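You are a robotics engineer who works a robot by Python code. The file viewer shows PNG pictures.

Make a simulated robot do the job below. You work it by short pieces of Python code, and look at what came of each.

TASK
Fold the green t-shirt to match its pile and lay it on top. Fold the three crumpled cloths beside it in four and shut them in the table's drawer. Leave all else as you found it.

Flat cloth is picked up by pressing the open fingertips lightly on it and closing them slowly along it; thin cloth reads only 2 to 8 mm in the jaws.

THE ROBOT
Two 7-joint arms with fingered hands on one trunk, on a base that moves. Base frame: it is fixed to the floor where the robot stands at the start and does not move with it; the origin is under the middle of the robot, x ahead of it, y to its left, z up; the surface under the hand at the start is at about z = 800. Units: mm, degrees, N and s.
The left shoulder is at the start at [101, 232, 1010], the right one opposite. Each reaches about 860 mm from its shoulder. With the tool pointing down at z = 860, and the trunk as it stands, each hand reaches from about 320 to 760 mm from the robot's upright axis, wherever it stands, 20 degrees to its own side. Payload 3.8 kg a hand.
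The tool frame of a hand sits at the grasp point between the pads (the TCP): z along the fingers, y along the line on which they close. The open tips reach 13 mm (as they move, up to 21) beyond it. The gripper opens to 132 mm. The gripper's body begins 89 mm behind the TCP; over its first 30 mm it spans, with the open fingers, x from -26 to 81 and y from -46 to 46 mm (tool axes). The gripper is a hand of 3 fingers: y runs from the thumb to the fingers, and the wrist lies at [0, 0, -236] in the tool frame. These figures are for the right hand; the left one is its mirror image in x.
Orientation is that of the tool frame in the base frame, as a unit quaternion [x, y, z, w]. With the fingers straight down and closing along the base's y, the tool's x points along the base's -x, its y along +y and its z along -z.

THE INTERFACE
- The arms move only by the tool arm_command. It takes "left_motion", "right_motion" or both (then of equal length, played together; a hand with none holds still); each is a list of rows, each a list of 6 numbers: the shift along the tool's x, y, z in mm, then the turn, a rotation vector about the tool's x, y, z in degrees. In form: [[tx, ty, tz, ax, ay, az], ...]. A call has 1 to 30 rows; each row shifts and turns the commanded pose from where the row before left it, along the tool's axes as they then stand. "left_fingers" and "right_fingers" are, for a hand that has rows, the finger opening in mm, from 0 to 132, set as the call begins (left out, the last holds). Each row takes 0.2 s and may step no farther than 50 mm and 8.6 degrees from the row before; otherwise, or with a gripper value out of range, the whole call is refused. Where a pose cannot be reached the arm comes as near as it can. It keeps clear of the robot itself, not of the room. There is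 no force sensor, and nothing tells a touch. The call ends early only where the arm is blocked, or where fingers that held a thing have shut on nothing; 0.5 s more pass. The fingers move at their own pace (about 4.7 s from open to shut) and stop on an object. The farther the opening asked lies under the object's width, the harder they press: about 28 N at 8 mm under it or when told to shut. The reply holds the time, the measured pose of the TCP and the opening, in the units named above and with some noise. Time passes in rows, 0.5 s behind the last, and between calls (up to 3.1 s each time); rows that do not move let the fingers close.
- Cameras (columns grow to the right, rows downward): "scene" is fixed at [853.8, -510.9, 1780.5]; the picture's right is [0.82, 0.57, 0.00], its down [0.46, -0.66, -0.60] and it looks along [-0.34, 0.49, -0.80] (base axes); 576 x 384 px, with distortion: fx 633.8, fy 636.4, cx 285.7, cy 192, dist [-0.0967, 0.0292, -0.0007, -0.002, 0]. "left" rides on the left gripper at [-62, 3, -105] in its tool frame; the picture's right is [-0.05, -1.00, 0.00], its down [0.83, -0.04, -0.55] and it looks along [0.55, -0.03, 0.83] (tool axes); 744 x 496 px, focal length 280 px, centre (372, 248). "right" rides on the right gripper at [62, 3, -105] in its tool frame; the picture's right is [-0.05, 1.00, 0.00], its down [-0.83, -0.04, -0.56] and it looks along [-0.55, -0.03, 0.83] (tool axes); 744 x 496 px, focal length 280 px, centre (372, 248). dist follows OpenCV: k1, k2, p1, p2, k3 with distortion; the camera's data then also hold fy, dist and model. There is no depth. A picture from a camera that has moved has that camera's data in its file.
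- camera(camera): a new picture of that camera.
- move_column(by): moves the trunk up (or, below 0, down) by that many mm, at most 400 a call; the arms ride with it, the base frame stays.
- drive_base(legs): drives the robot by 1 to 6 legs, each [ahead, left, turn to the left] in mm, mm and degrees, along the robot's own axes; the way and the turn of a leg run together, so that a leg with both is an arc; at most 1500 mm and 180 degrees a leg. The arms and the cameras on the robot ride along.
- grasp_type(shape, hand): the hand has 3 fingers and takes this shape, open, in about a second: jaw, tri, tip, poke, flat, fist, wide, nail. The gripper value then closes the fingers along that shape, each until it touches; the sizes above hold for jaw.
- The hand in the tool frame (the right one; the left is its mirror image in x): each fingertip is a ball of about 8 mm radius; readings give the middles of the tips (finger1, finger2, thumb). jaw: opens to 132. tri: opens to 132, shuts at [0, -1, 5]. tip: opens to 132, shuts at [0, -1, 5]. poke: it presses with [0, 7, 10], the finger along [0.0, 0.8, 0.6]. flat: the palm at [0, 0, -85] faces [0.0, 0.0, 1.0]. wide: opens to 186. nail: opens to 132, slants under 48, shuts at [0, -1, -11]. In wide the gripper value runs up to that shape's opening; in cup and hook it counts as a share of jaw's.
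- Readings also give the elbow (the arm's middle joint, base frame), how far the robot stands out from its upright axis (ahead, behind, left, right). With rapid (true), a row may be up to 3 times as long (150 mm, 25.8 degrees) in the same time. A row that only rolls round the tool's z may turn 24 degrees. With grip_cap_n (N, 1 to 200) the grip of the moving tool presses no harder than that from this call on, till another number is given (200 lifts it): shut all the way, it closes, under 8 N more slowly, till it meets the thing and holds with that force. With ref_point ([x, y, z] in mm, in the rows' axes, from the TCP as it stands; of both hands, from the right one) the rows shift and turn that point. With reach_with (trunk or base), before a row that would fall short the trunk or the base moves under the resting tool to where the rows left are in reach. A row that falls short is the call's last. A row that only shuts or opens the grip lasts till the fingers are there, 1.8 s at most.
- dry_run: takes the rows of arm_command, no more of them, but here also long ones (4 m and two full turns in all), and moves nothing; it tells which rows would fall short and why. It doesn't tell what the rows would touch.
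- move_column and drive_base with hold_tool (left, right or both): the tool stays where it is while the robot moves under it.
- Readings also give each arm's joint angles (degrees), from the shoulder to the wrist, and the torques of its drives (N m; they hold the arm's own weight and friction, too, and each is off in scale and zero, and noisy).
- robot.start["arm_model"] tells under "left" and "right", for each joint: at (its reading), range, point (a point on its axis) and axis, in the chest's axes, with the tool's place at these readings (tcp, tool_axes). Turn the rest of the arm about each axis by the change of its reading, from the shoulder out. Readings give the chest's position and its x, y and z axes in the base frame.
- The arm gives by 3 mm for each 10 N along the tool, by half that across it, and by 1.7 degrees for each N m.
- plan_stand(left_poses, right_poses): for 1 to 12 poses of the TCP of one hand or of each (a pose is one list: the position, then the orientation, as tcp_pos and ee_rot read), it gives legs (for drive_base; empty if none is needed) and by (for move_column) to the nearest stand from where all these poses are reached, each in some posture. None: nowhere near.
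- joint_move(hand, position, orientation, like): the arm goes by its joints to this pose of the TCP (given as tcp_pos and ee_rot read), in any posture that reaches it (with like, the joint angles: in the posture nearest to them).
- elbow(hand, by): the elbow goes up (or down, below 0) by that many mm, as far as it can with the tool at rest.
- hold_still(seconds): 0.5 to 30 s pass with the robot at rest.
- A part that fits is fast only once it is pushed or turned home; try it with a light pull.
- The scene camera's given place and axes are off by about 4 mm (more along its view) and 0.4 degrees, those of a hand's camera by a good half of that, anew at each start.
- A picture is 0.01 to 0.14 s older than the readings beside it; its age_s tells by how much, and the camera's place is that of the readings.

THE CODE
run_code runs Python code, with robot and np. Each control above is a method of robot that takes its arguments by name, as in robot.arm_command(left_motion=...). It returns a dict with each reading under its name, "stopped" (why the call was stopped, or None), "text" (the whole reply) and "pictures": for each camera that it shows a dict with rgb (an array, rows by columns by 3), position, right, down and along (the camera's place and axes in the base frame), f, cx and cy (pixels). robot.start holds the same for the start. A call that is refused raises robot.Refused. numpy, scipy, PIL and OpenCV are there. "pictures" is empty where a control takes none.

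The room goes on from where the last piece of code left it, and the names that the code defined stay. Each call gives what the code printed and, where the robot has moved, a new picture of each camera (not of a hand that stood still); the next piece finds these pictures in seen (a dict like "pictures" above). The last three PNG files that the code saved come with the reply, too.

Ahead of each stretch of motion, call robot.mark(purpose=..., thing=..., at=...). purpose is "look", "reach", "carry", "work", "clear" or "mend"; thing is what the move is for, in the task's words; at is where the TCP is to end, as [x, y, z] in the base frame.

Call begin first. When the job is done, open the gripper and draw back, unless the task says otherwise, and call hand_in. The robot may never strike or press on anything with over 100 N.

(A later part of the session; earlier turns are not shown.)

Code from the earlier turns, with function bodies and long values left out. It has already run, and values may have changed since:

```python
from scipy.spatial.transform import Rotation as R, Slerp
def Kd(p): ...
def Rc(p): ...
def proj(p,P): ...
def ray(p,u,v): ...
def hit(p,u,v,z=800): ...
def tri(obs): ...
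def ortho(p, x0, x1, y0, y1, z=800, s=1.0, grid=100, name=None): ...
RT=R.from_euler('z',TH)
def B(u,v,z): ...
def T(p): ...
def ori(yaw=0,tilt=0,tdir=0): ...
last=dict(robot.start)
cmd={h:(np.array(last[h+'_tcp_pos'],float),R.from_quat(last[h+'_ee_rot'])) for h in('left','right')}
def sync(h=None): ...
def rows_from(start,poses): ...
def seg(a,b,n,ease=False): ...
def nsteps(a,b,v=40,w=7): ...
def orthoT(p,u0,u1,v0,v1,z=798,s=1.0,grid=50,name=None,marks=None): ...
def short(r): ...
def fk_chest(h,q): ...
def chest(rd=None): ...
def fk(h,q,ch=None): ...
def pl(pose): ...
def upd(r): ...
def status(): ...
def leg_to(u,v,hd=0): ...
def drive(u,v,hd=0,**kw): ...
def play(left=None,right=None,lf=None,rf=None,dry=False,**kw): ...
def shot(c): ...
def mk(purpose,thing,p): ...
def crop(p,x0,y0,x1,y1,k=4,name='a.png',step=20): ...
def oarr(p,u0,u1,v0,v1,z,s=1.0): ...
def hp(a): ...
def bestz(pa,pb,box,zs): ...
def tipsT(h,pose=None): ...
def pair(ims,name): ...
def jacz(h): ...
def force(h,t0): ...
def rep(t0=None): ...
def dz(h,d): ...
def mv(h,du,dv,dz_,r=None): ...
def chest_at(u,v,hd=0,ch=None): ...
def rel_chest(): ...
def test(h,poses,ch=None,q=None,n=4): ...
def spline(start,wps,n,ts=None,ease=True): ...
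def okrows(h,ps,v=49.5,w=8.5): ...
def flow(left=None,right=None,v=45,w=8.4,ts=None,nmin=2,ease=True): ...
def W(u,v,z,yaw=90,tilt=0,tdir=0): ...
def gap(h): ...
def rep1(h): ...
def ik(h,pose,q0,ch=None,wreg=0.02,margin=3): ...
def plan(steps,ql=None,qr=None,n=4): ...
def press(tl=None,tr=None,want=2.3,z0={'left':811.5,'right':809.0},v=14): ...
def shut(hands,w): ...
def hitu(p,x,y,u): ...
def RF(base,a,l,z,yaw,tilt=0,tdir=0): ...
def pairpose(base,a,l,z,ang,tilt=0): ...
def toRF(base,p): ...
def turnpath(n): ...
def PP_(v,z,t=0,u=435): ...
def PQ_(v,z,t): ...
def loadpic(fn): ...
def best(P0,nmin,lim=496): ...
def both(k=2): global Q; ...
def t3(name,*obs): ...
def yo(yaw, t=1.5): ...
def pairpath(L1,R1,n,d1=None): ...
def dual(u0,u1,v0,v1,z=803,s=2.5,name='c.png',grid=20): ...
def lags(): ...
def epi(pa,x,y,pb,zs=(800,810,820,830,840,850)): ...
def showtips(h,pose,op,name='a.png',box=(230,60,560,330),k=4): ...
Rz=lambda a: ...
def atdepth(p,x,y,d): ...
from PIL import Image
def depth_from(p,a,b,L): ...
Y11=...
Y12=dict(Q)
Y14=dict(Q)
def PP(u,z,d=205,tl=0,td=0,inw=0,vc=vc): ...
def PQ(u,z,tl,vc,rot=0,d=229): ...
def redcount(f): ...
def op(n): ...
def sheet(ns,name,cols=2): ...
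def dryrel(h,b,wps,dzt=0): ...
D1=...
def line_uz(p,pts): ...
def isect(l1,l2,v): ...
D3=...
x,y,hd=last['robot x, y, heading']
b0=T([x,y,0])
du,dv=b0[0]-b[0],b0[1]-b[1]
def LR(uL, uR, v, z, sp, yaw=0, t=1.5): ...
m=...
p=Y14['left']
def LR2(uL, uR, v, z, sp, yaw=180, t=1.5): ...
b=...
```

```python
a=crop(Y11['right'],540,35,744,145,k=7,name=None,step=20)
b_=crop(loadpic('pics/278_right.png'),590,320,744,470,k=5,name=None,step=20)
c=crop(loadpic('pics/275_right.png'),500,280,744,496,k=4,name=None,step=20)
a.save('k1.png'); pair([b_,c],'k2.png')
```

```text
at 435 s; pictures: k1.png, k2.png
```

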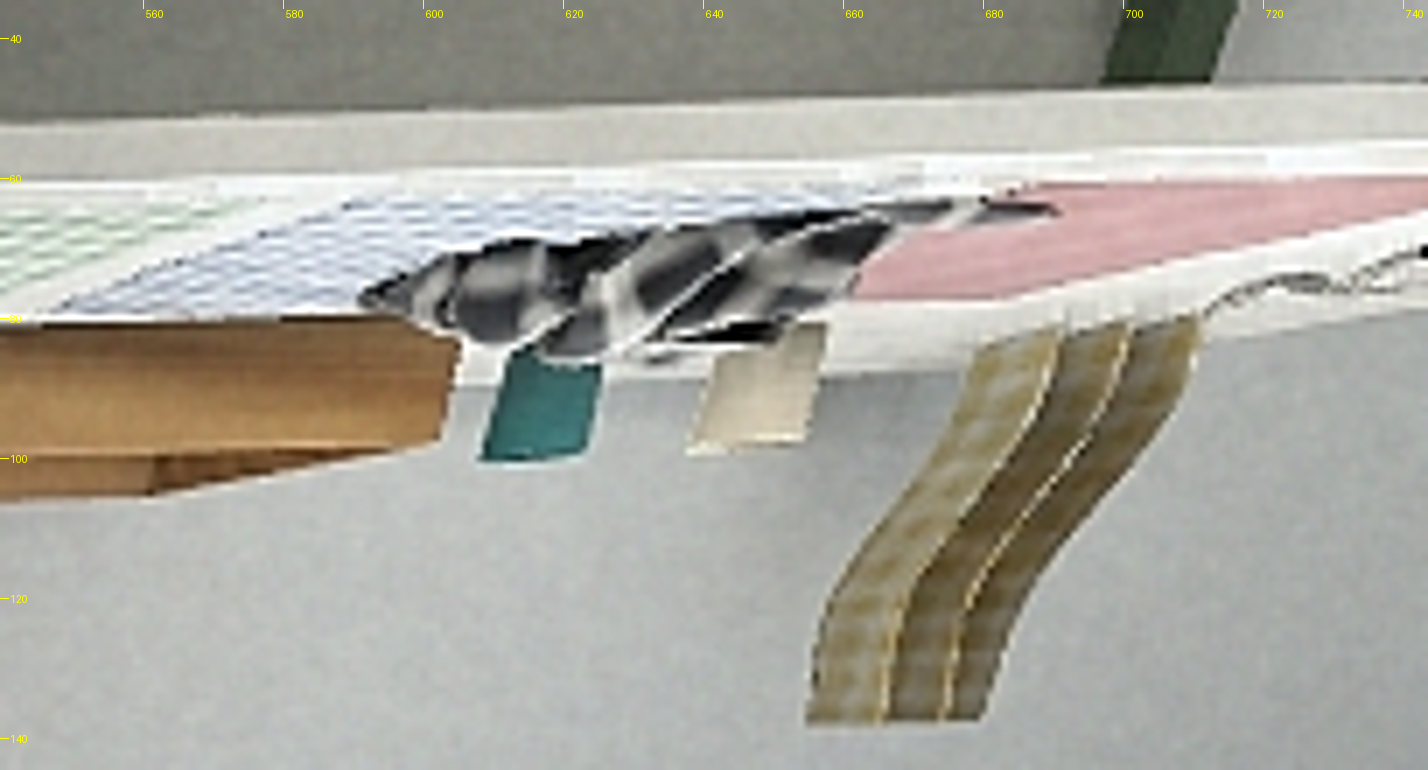

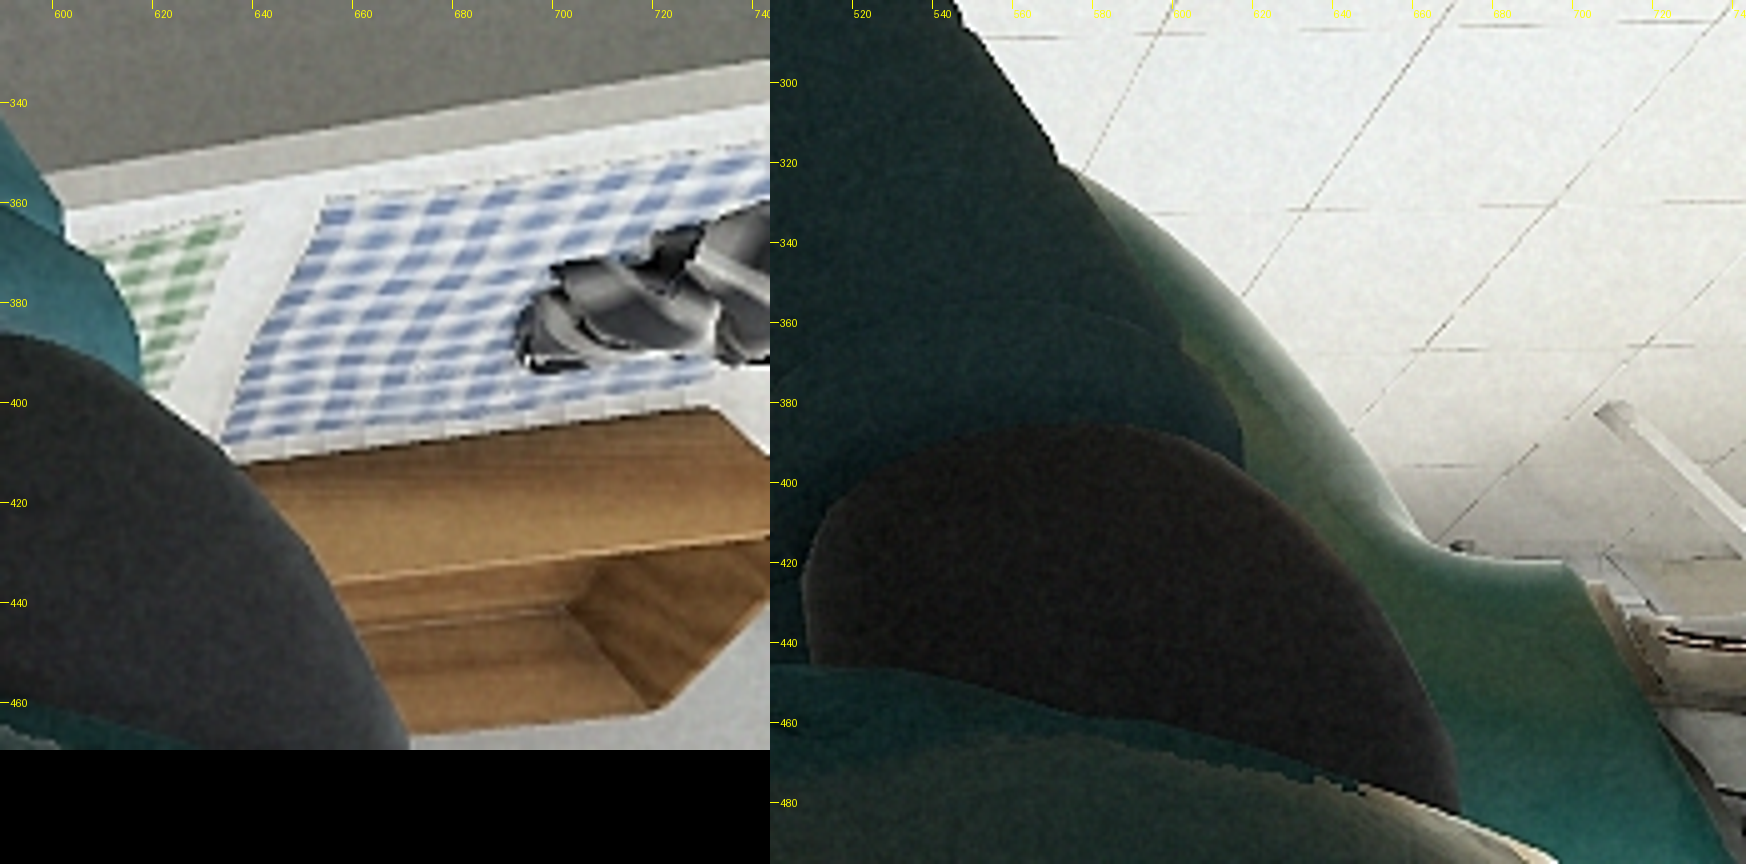

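```python
x,y,hd=last['robot x, y, heading']; b0=T([x,y,0]); h0=hd-9.2
def relpose(P,bfrom,bto):
    # pose P (base frame) as meant at stand bfrom -> same pose relative to the robot at stand bto
    Rz=R.from_euler('z',bto[2]-bfrom[2],degrees=True)
    return (B(bto[0],bto[1],0)+Rz.apply(P[0]-B(bfrom[0],bfrom[1],0)),Rz*P[1])
bS=(-220,-1460,45); bn=(b0[0],b0[1],h0)
Lp,Rp=LR2(185,322,-1110,905,3)
L1,R1=relpose(Lp,bS,bn),relpose(Rp,bS,bn)
print(np.round(T(L1[0])),np.round(T(R1[0])))
mid=lambda a,b,t=0.5:(a[0]+(b[0]-a[0])*t,Slerp([0,1],R.concatenate([a[1],b[1]]))(t))
sync()
Lm=mid(cmd['left'],L1); Lm=(Lm[0]+B(0,30,15),Lm[1]); Rm=mid(cmd['right'],R1); Rm=(Rm[0]+B(15,-15,0),Rm[1])
m=flow([Lm,L1],[Rm,R1],v=45)
print(len(m['left'])); ok=play(**m,dry=True)
def dry_at(b,m):
    return play(**{h:[relpose(p,b,bn) for p in m[h]] for h in m},dry=True)
```

```text
[ -175. -1047.   905.] [  -79. -1145.   905.]
20
dry: every row is in reach
at 435 s; pictures: scene
```

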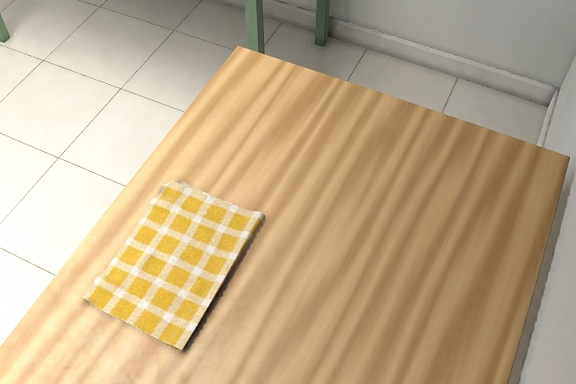

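```python
def pairpose(c,ang,d,sp,tl=0,t=0):
    """c centre (u,v,z); ang: table direction from right hand to left hand (90 = side by side, left at +v); sp wrists spread; tl fingertips lean toward the thumb side"""
    e=np.array([np.cos(np.radians(ang)),np.sin(np.radians(ang)),0.]); c=np.array(c,float)
    out=[]
    for s in (1,-1):
        o=ori(ang,tl-t,ang-90)
        ax=RT.apply(np.cross(e,[0,0,1.]))
        o=R.from_rotvec(-s*ax*np.radians(sp))*o
        out.append((B(*(c+s*e*d/2)),o))
    return out
a=pairpose((254,-1110,810),180,112,3,t=1.5); b_=LR2(198,310,-1110,810,3)
for i in (0,1): print(np.round(T(a[i][0])),np.round(T(b_[i][0])),np.degrees((a[i][1]*b_[i][1].inv()).magnitude()))
a=pairpose((0,0,0),90,112,3,tl=20); b_=PP(0,0,112,20,0,3,vc=0)
for i in (0,1): print(np.degrees((a[i][1]*b_[i][1].inv()).magnitude()))
def through(ps,n=2):
    out={'left':[],'right':[]}
    for h,i in(('left',0),('right',1)):
        for p,q in zip(ps[:-1],ps[1:]): out[h]+=seg(p[i],q[i],n)
    return out
for sp in (2,4):
    ps=[(relpose(cmd['left'],bn,bS),relpose(cmd['right'],bn,bS)),(relpose(Lm,bn,bS),relpose(Rm,bn,bS)),(Lp,Rp),pairpose((254,-1110,810),184,112,sp,t=1.5),pairpose((240,-1110,1020),184,112,sp),pairpose((180,-1080,1020),150,112,sp),pairpose((120,-1030,1020),120,112,sp),pairpose((85,-990,1000),90,112,sp),pairpose((95,-990,840),90,112,sp,tl=10),pairpose((0,-990,770),90,112,sp,tl=18),pairpose((-85,-990,676),90,112,sp,tl=20)]
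    dry_at(bS,through(ps,3))
```

```text
[  198. -1110.   810.] [  198. -1110.   810.] 1.634469928703483e-15
[  310. -1110.   810.] [  310. -1110.   810.] 1.797508106833432e-15
7.637057538509833e-15
1.3495414807115053e-14
dry: every row is in reach
dry: every row is in reach
at 435 s; pictures: scene
```

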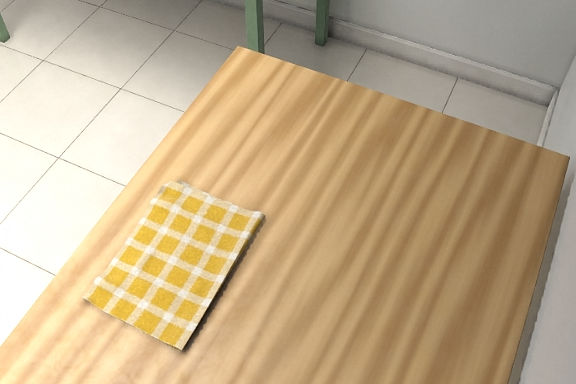

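```python
mk('reach','red cloth',B(254,-1110,905))
play(**m,lf=34,rf=34)
def legs(*stands):
    x,y,h0=last['robot x, y, heading']; out=[]
    for u,v,hd in stands:
        d=R.from_euler('z',-h0,degrees=True).apply(B(u,v,0)-[x,y,0])[:2]
        dt=(hd+9.2-h0+180)%360-180; a=np.radians(dt)
        V=np.eye(2) if abs(a)<1e-4 else np.array([[np.sin(a),-(1-np.cos(a))],[1-np.cos(a),np.sin(a)]])/a
        l=np.linalg.solve(V,d); out.append([float(l[0]),float(l[1]),float(dt)])
        x,y=B(u,v,0)[:2]; h0=hd+9.2
    return out
lg=legs((-470,-1390,28),bS); print(lg)
r=upd(robot.drive_base(legs=lg)); sync(); print(r['stopped'])
status()
both(); E0=dict(Q)
dual(100,400,-1360,-860,z=802,s=2.4,name='k1.png')
```

```text
[[141.4905406241493, -435.6048500097228, 28.400000000000006], [159.91255038911788, -205.72948355377332, 17.0]]
None
t 445.8 base uv [ -217.5 -1461.8] hd 45.1 chest [ -179. -1422.   995.] travel [-293.0, 188.0]
left tcpT [  184.4 -1111.3   903.9] cmd [  184.4 -1111.3   903.9] w 33.0 q [150.  38. -99.  79. -59.  80. 112.]
right tcpT [  321.1 -1110.1   905.6] cmd [  321.1 -1110.1   905.6] w 34.3 q [129.  48. -71.  60. -82. 105.  -2.]
at 446 s; pictures: scene, right, left, k1.png
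```

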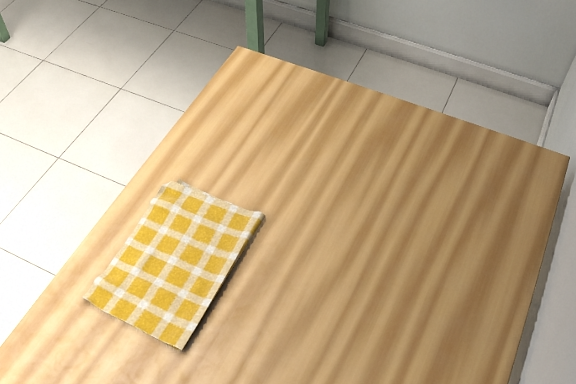

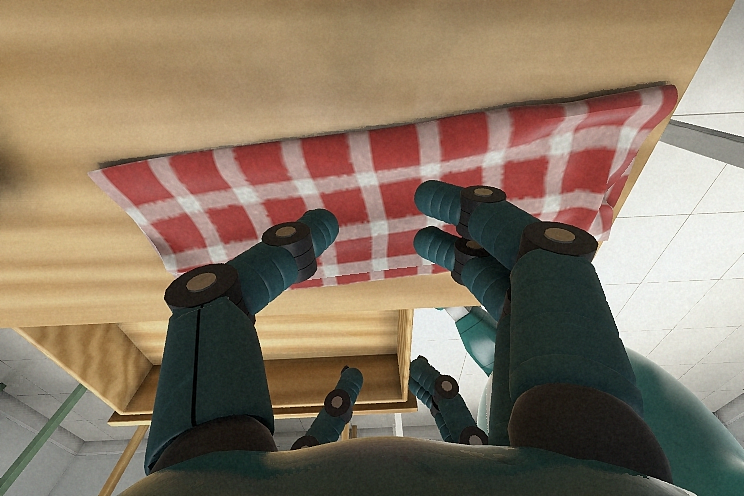

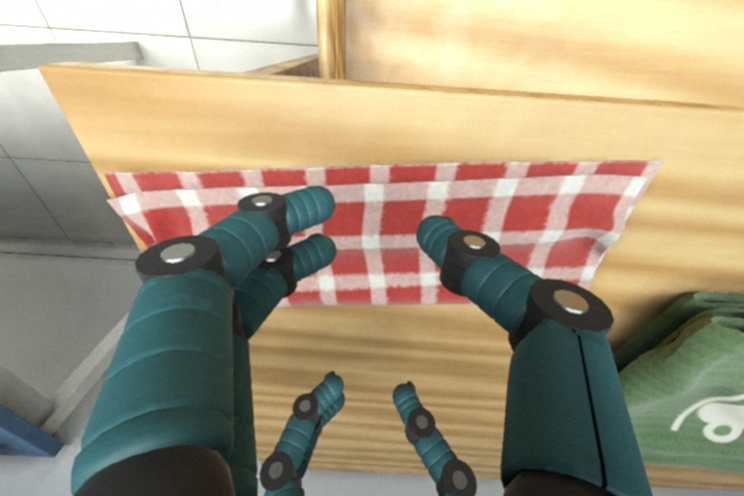

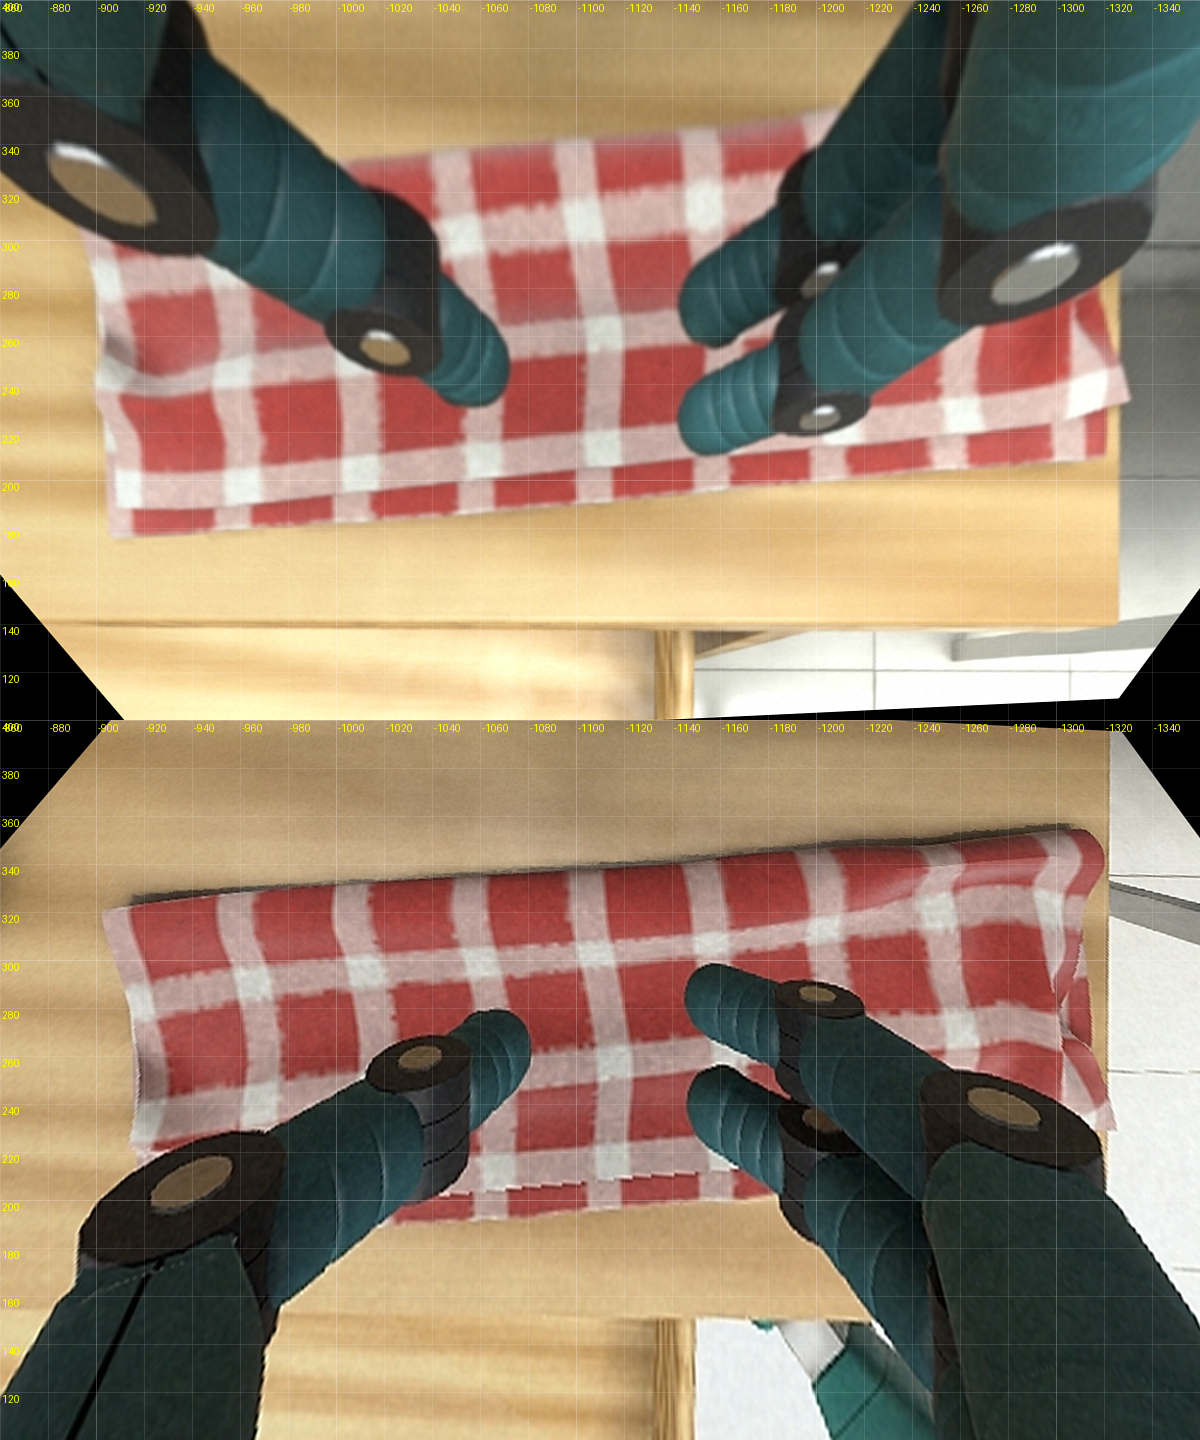

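```python
PL,PR=pairpose((271.5,-1110.5,810),183.8,112,2,t=1.5)
print(np.round(T(PL[0]),1),np.round(T(PR[0]),1))
mk('reach','red cloth',B(271,-1110,810))
up=lambda P,z:(np.array([P[0][0],P[0][1],z]),P[1])
m=flow([up(PL,850),up(PL,822)],[up(PR,850),up(PR,822)],v=30)
if play(**m,dry=True):
    play(**m,lf=30,rf=30); lags()
    both(); E1=dict(Q)
    play(left=seg(cmd['left'],up(PL,811),3),right=seg(cmd['right'],up(PR,810.5),3)); lags()
    both()
    pair([crop(Q['left'],240,130,540,330,k=3,name=None),crop(Q['right'],240,130,540,330,k=3,name=None)],'k1.png')
```

```text
[  215.6 -1114.2   810. ] [  327.4 -1106.8   810. ]
dry: every row is in reach
left lag 0.9 [  216.3 -1114.1   822.9] [[-12.8, 23.3, 5.8], [12.0, 22.7, 5.6], [0.4, -23.5, 4.1]] 29.4
right lag -0.6 [  328.8 -1106.9   821.4] [[12.7, 23.1, 4.2], [-11.9, 22.4, 6.4], [0.2, -23.5, 3.7]] 29.2
left lag 1.9 [  216.5 -1114.    812.9] [[-12.8, 23.3, 5.8], [12.0, 22.7, 5.6], [0.4, -23.5, 4.1]] 29.4
right lag 0.5 [  328.  -1106.9   811. ] [[12.7, 23.1, 4.2], [-11.9, 22.4, 6.4], [0.2, -23.5, 3.7]] 29.6
at 449 s; pictures: scene, right, left, k1.png
```

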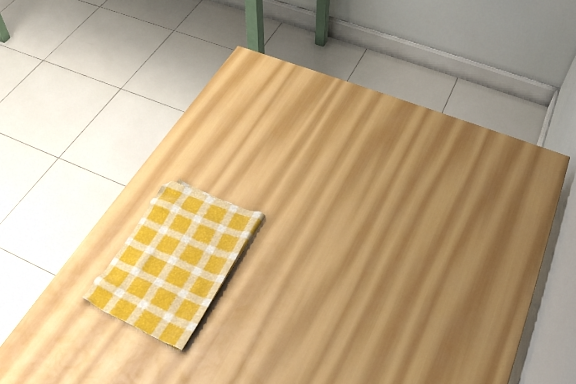

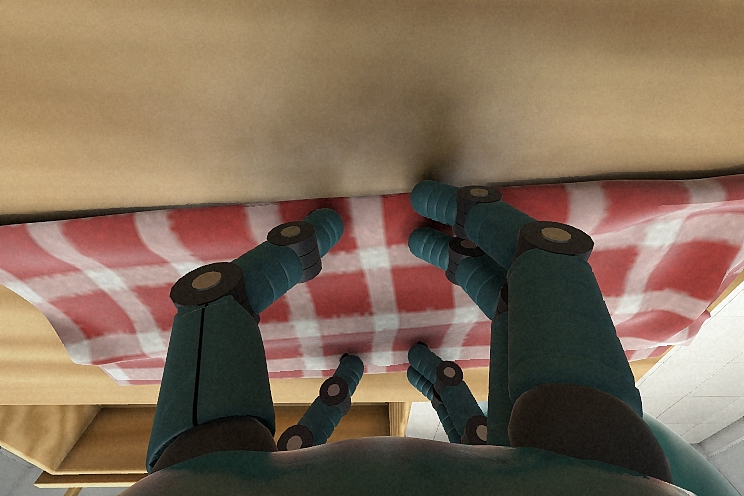

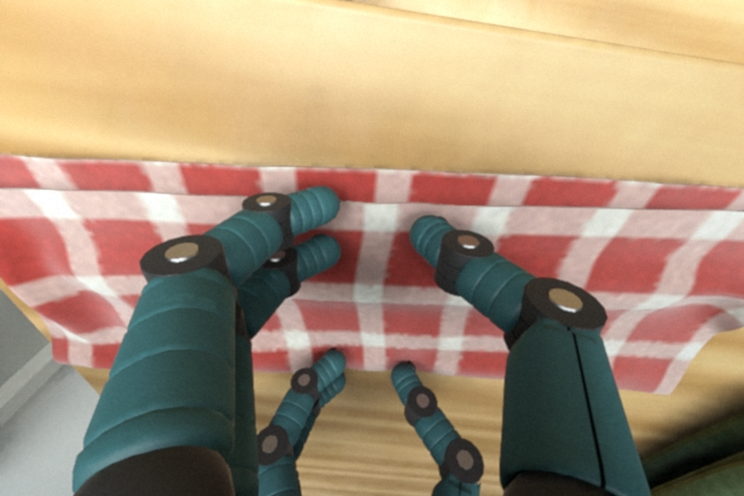

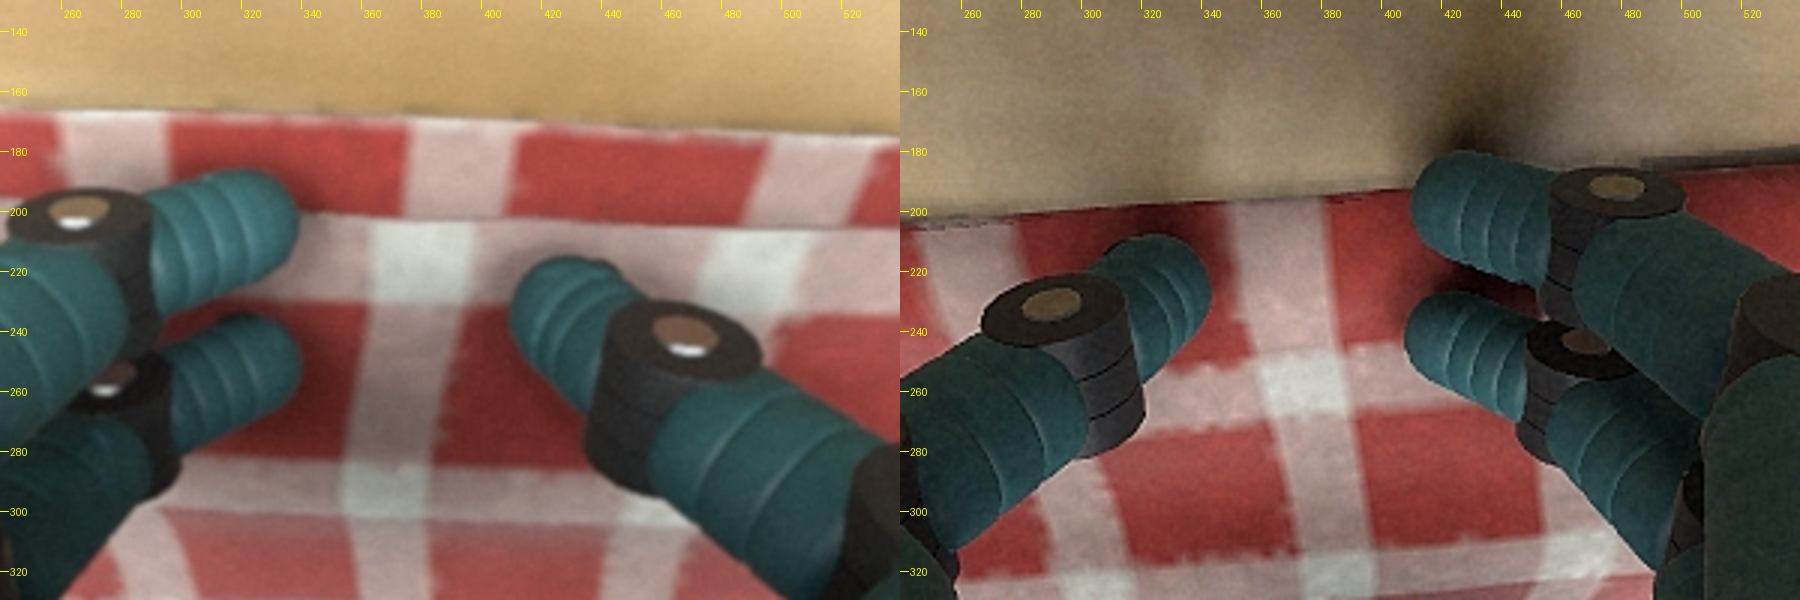

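```python
play(left=[dz('left',-2.0)],right=[dz('right',-2.2)]); lags()
mk('work','red cloth',B(271,-1110,810))
shut(['left','right'],30); lags()
both(); E2=dict(Q)
pair([crop(Q['left'],240,130,540,330,k=3,name=None),crop(Q['right'],240,130,540,330,k=3,name=None)],'k1.png')
```

```text
left lag 3.5 [  216.6 -1114.2   812.5] [[-12.8, 23.3, 5.8], [12.0, 22.7, 5.6], [0.4, -23.5, 4.1]] 30.4
right lag 2.4 [  327.8 -1106.5   810.7] [[12.7, 23.1, 4.2], [-11.9, 22.4, 6.4], [0.2, -23.5, 3.7]] 29.8
left gap 15.6 [[-12.2, 2.6, 4.3], [12.0, 4.8, 4.5], [0.0, -11.9, 2.6]] w 2.4
right gap 14.8 [[12.2, 3.5, 5.0], [-12.4, 4.1, 5.8], [0.1, -11.0, 4.1]] w 0.0
left lag 2.9 [  216.5 -1114.1   811.9] [[-12.2, 2.6, 4.3], [12.0, 4.8, 4.5], [0.0, -11.9, 2.6]] 2.4
right lag 3.0 [  327.2 -1106.6   811.3] [[12.2, 3.5, 5.0], [-12.4, 4.1, 5.8], [0.1, -11.0, 4.1]] 0.0
at 453 s; pictures: scene, right, left, k1.png
```

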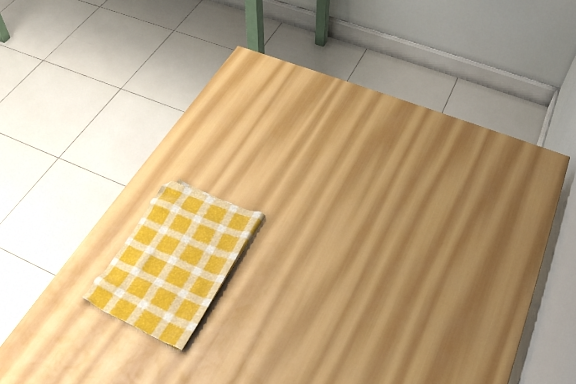

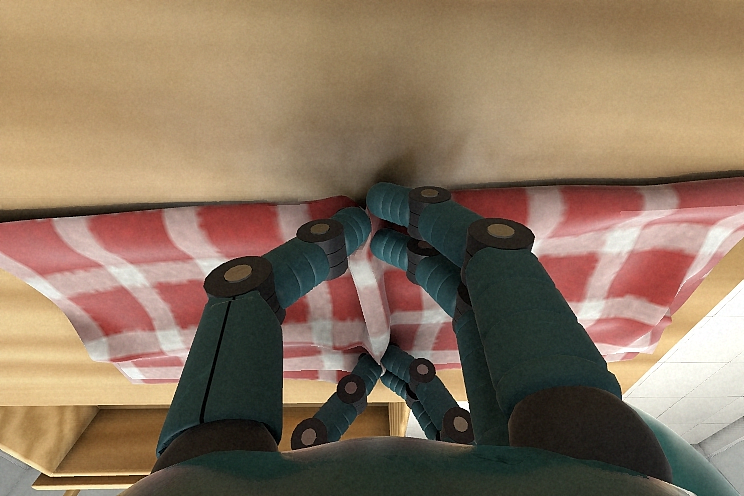

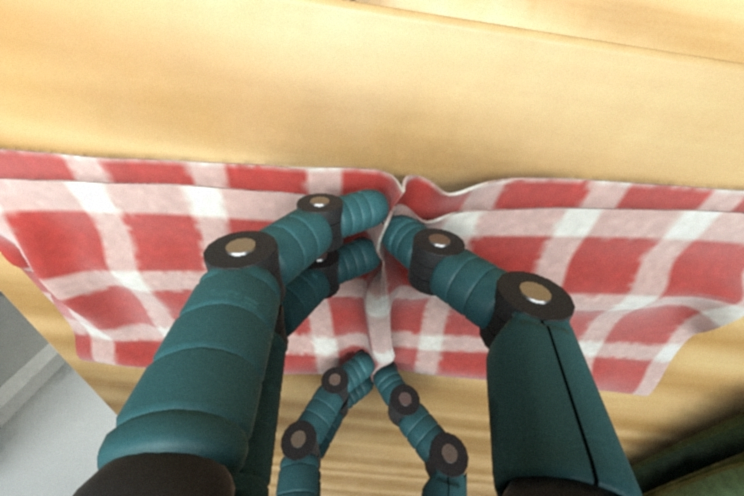

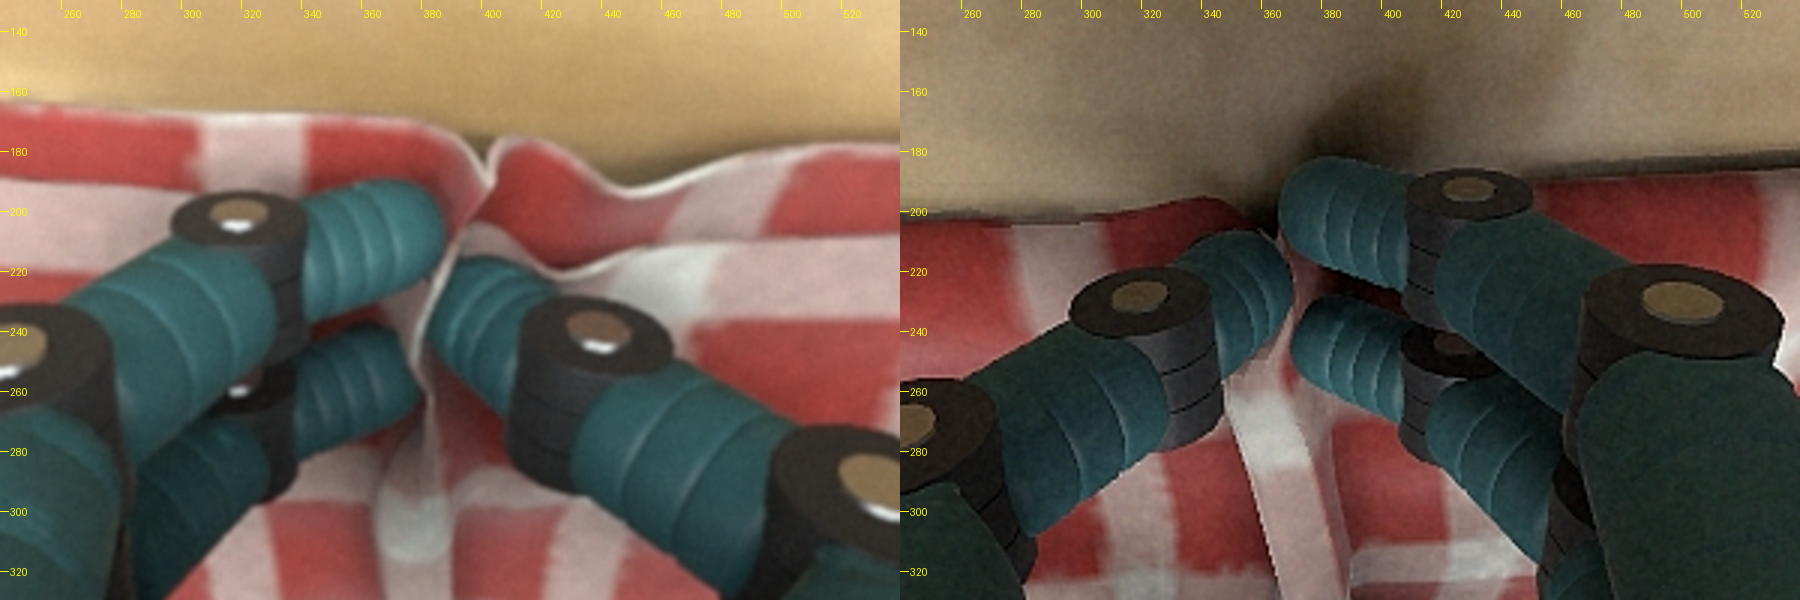

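```python
a=pairpose((271.5,-1110.5,860),183.8,112,2,t=1); b_=pairpose((266,-1110.5,950),183.8,113,2); c=pairpose((250,-1108,1025),183.8,113,2)
m=flow([a[0],b_[0],c[0]],[a[1],b_[1],c[1]],v=24)
print(len(m['left']))
if play(**m,dry=True):
    mk('work','red cloth',B(250,-1108,1025))
    play(**m); lags()
    both(); E3=dict(Q)
```

```text
12
dry: every row is in reach
left lag 1.5 [  194.1 -1111.9  1026.5] [[-12.2, 2.6, 4.3], [11.5, 3.8, 3.5], [0.0, -11.9, 2.6]] 2.4
right lag 0.3 [  306.6 -1104.6  1025.3] [[12.1, 3.4, 5.6], [-12.4, 4.1, 5.8], [0.1, -11.0, 4.1]] 0.0
at 455 s; pictures: scene, right, left
```

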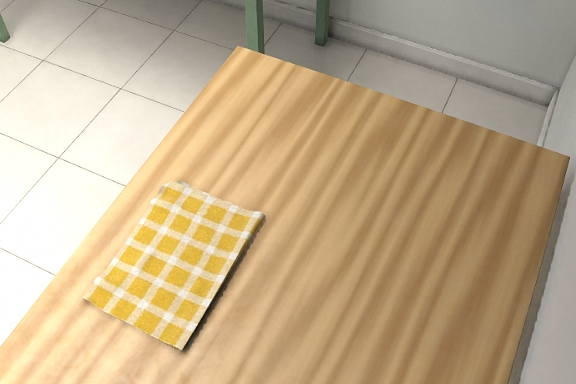

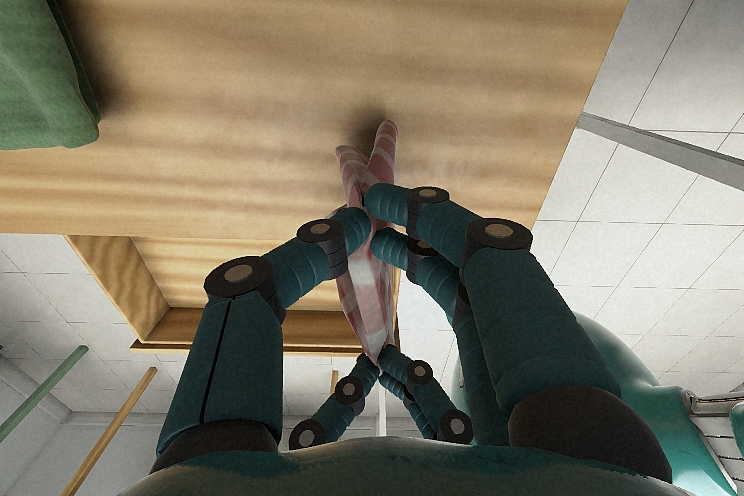

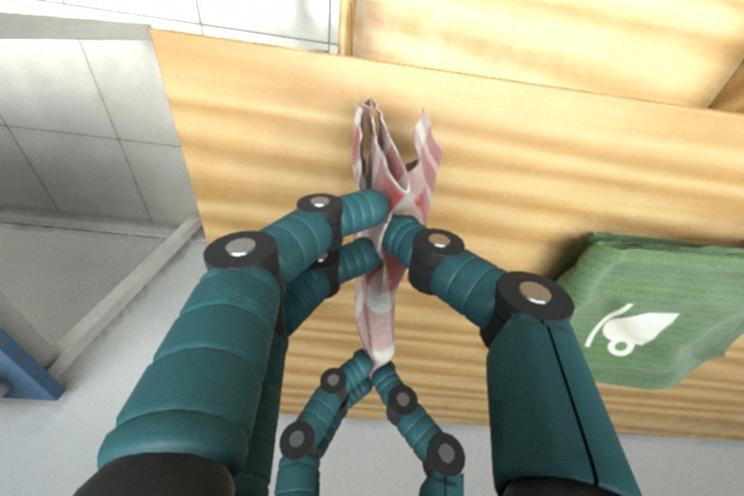

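```python
both(); E3=dict(Q)
a=crop(E0['right'],90,320,430,430,k=4,name=None,step=10); b_=crop(E3['right'],60,225,400,365,k=4,name=None,step=10); c=crop(E2['right'],20,395,420,496,k=4,name=None,step=10)
o=Image.new('RGB',(1600,a.height+b_.height+c.height)); o.paste(a,(0,0)); o.paste(b_,(0,a.height)); o.paste(c,(0,a.height+b_.height)); o.save('k1.png')
pair([crop(Q['left'],330,80,470,240,k=5,name=None,step=10),crop(Q['right'],310,100,430,260,k=5,name=None,step=10)],'k2.png')
```

```text
at 459 s; pictures: k1.png, k2.png
```

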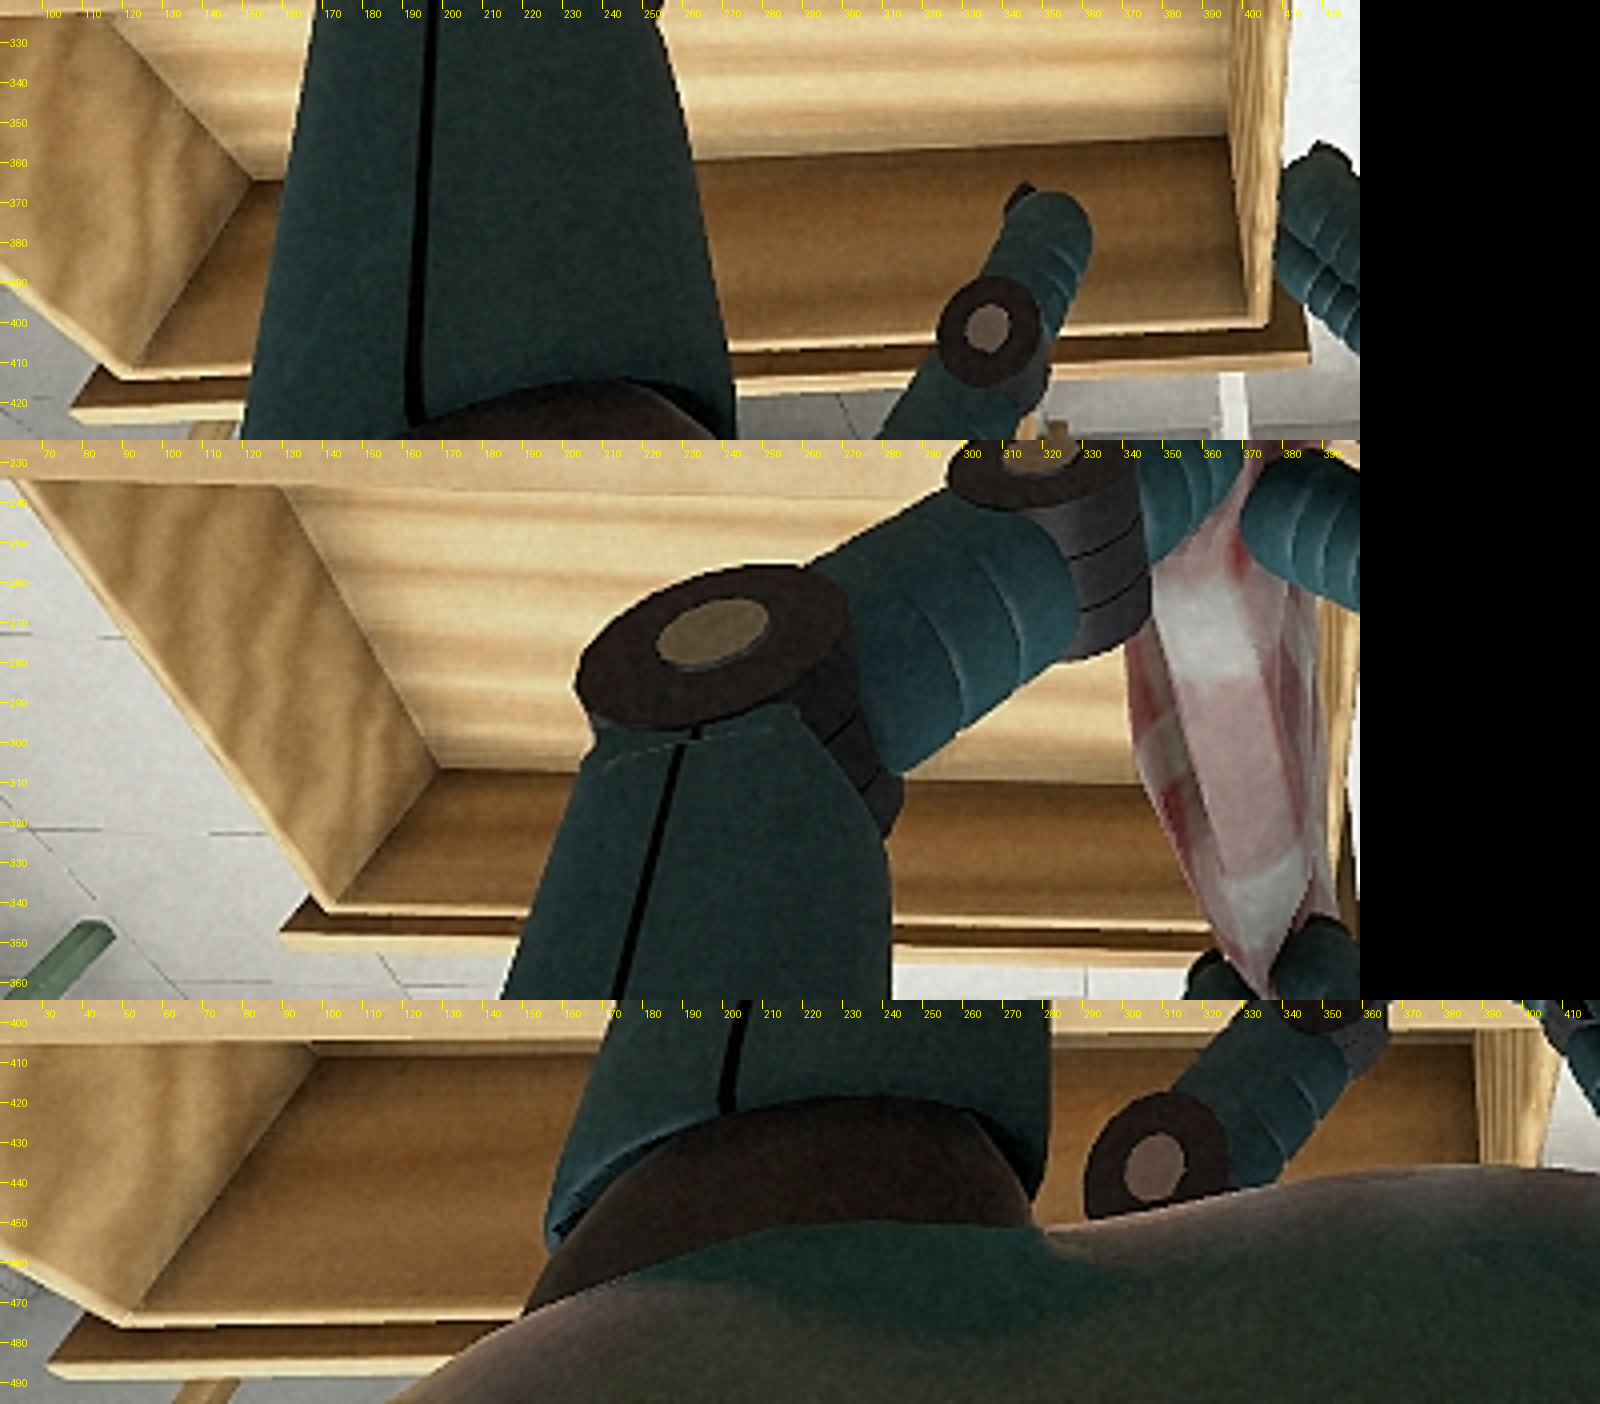

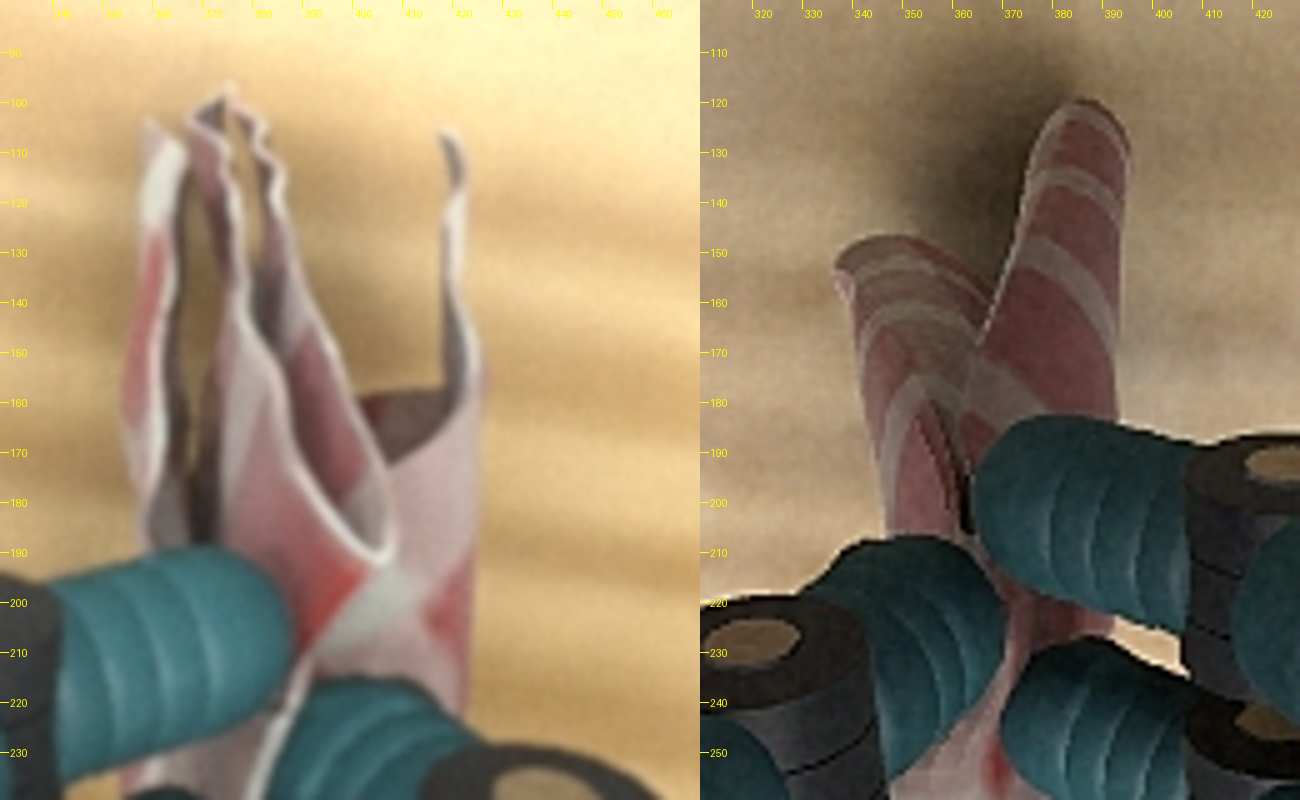

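```python
A0,A3,A2=E0['right'],E3['right'],E2['right']
t3('floor FL',(A0,152,364.5),(A3,169.5,306.5),(A2,99,408))
t3('wall top FL',(A0,123,411),(A3,143.5,340),(A2,53,472))
t3('facade top inner L',(A0,106.5,421.5),(A3,129,347),(A2,30.5,485))
t3('floor FR',(A0,396,353),(A2,388,405.5))
print(np.round(T(hit(A3,130,236,799)),1),np.round(T(hit(A3,500,240,799)),1),np.round(T(hit(Q['left'],400,64,799)),1),np.round(T(hit(Q['left'],700,107,799)),1))
print(np.round(T(hit(Q['left'],375,98,835)),1),np.round(T(hit(Q['left'],419,106,835)),1),np.round(T(hit(Q['right'],385,120,835)),1),np.round(T(hit(Q['right'],347,147,835)),1))
```

```text
floor FL [-158.2 -609.2  652.4] [[0.1, -0.2], [0.2, 0.2], [-0.4, 0.1]]
wall top FL [-161.1 -607.9  747.6] [[-0.4, 0.0], [0.7, 0.2], [-0.5, -0.2]]
facade top inner L [-166.1 -583.8  762.4] [[-0.3, -0.3], [0.6, 0.3], [-0.5, 0.1]]
floor FR [ -160.7 -1146.    656.2] [[0.6, -0.1], [-0.7, 0.1]]
[ 150.5 -765.2  799. ] [  152.2 -1287.3   799. ] [  139.8 -1091.5   799. ] [ 140.3 -768.4  799. ]
[  167.5 -1113.1   835. ] [  169.3 -1070.9   835. ] [  314.4 -1116.4   835. ] [  288.3 -1078.6   835. ]
at 459 s; pictures: none, as the robot has not moved
```

```python
ps=[pairpose((190,-1080,1025),155,113,2),pairpose((120,-1030,1020),122,113,2,tl=5),pairpose((80,-992,975),96,113,2,tl=15),pairpose((85,-985,875),90,113,2,tl=26)]
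m=flow([p[0] for p in ps],[p[1] for p in ps],v=32,w=7)
print(len(m['left']))
if play(**m,dry=True):
    mk('carry','red cloth',B(-65,-985,680))
    play(**m); lags()
```

```text
21
dry: every row is in reach
left lag 0.4 [  84.5 -929.7  875.4] [[-12.2, 2.6, 4.3], [11.5, 3.8, 3.5], [0.0, -11.9, 2.6]] 2.2
right lag 0.8 [   86.5 -1040.5   875.8] [[12.1, 3.4, 5.6], [-11.8, 1.0, 4.3], [0.5, -7.8, 3.2]] 0.0
at 463 s; pictures: scene, right, left
```

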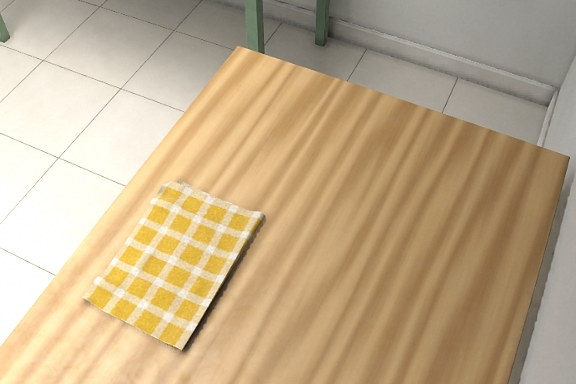

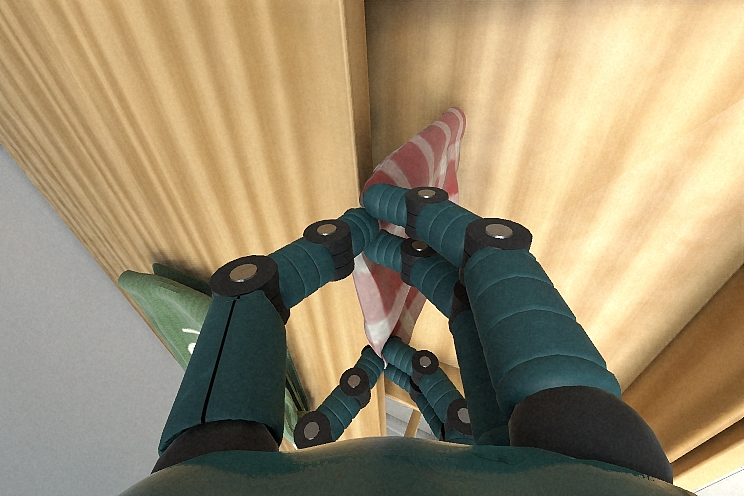

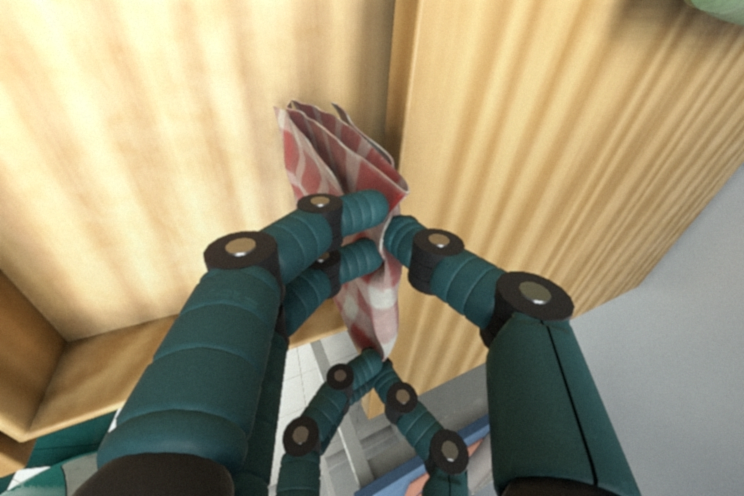

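```python
both(); E4=dict(Q)
pair([crop(Q['left'],270,40,470,260,k=4,name=None,step=10),crop(Q['right'],280,40,480,260,k=4,name=None,step=10)],'k2.png')
```

```text
at 464 s; pictures: k2.png
```

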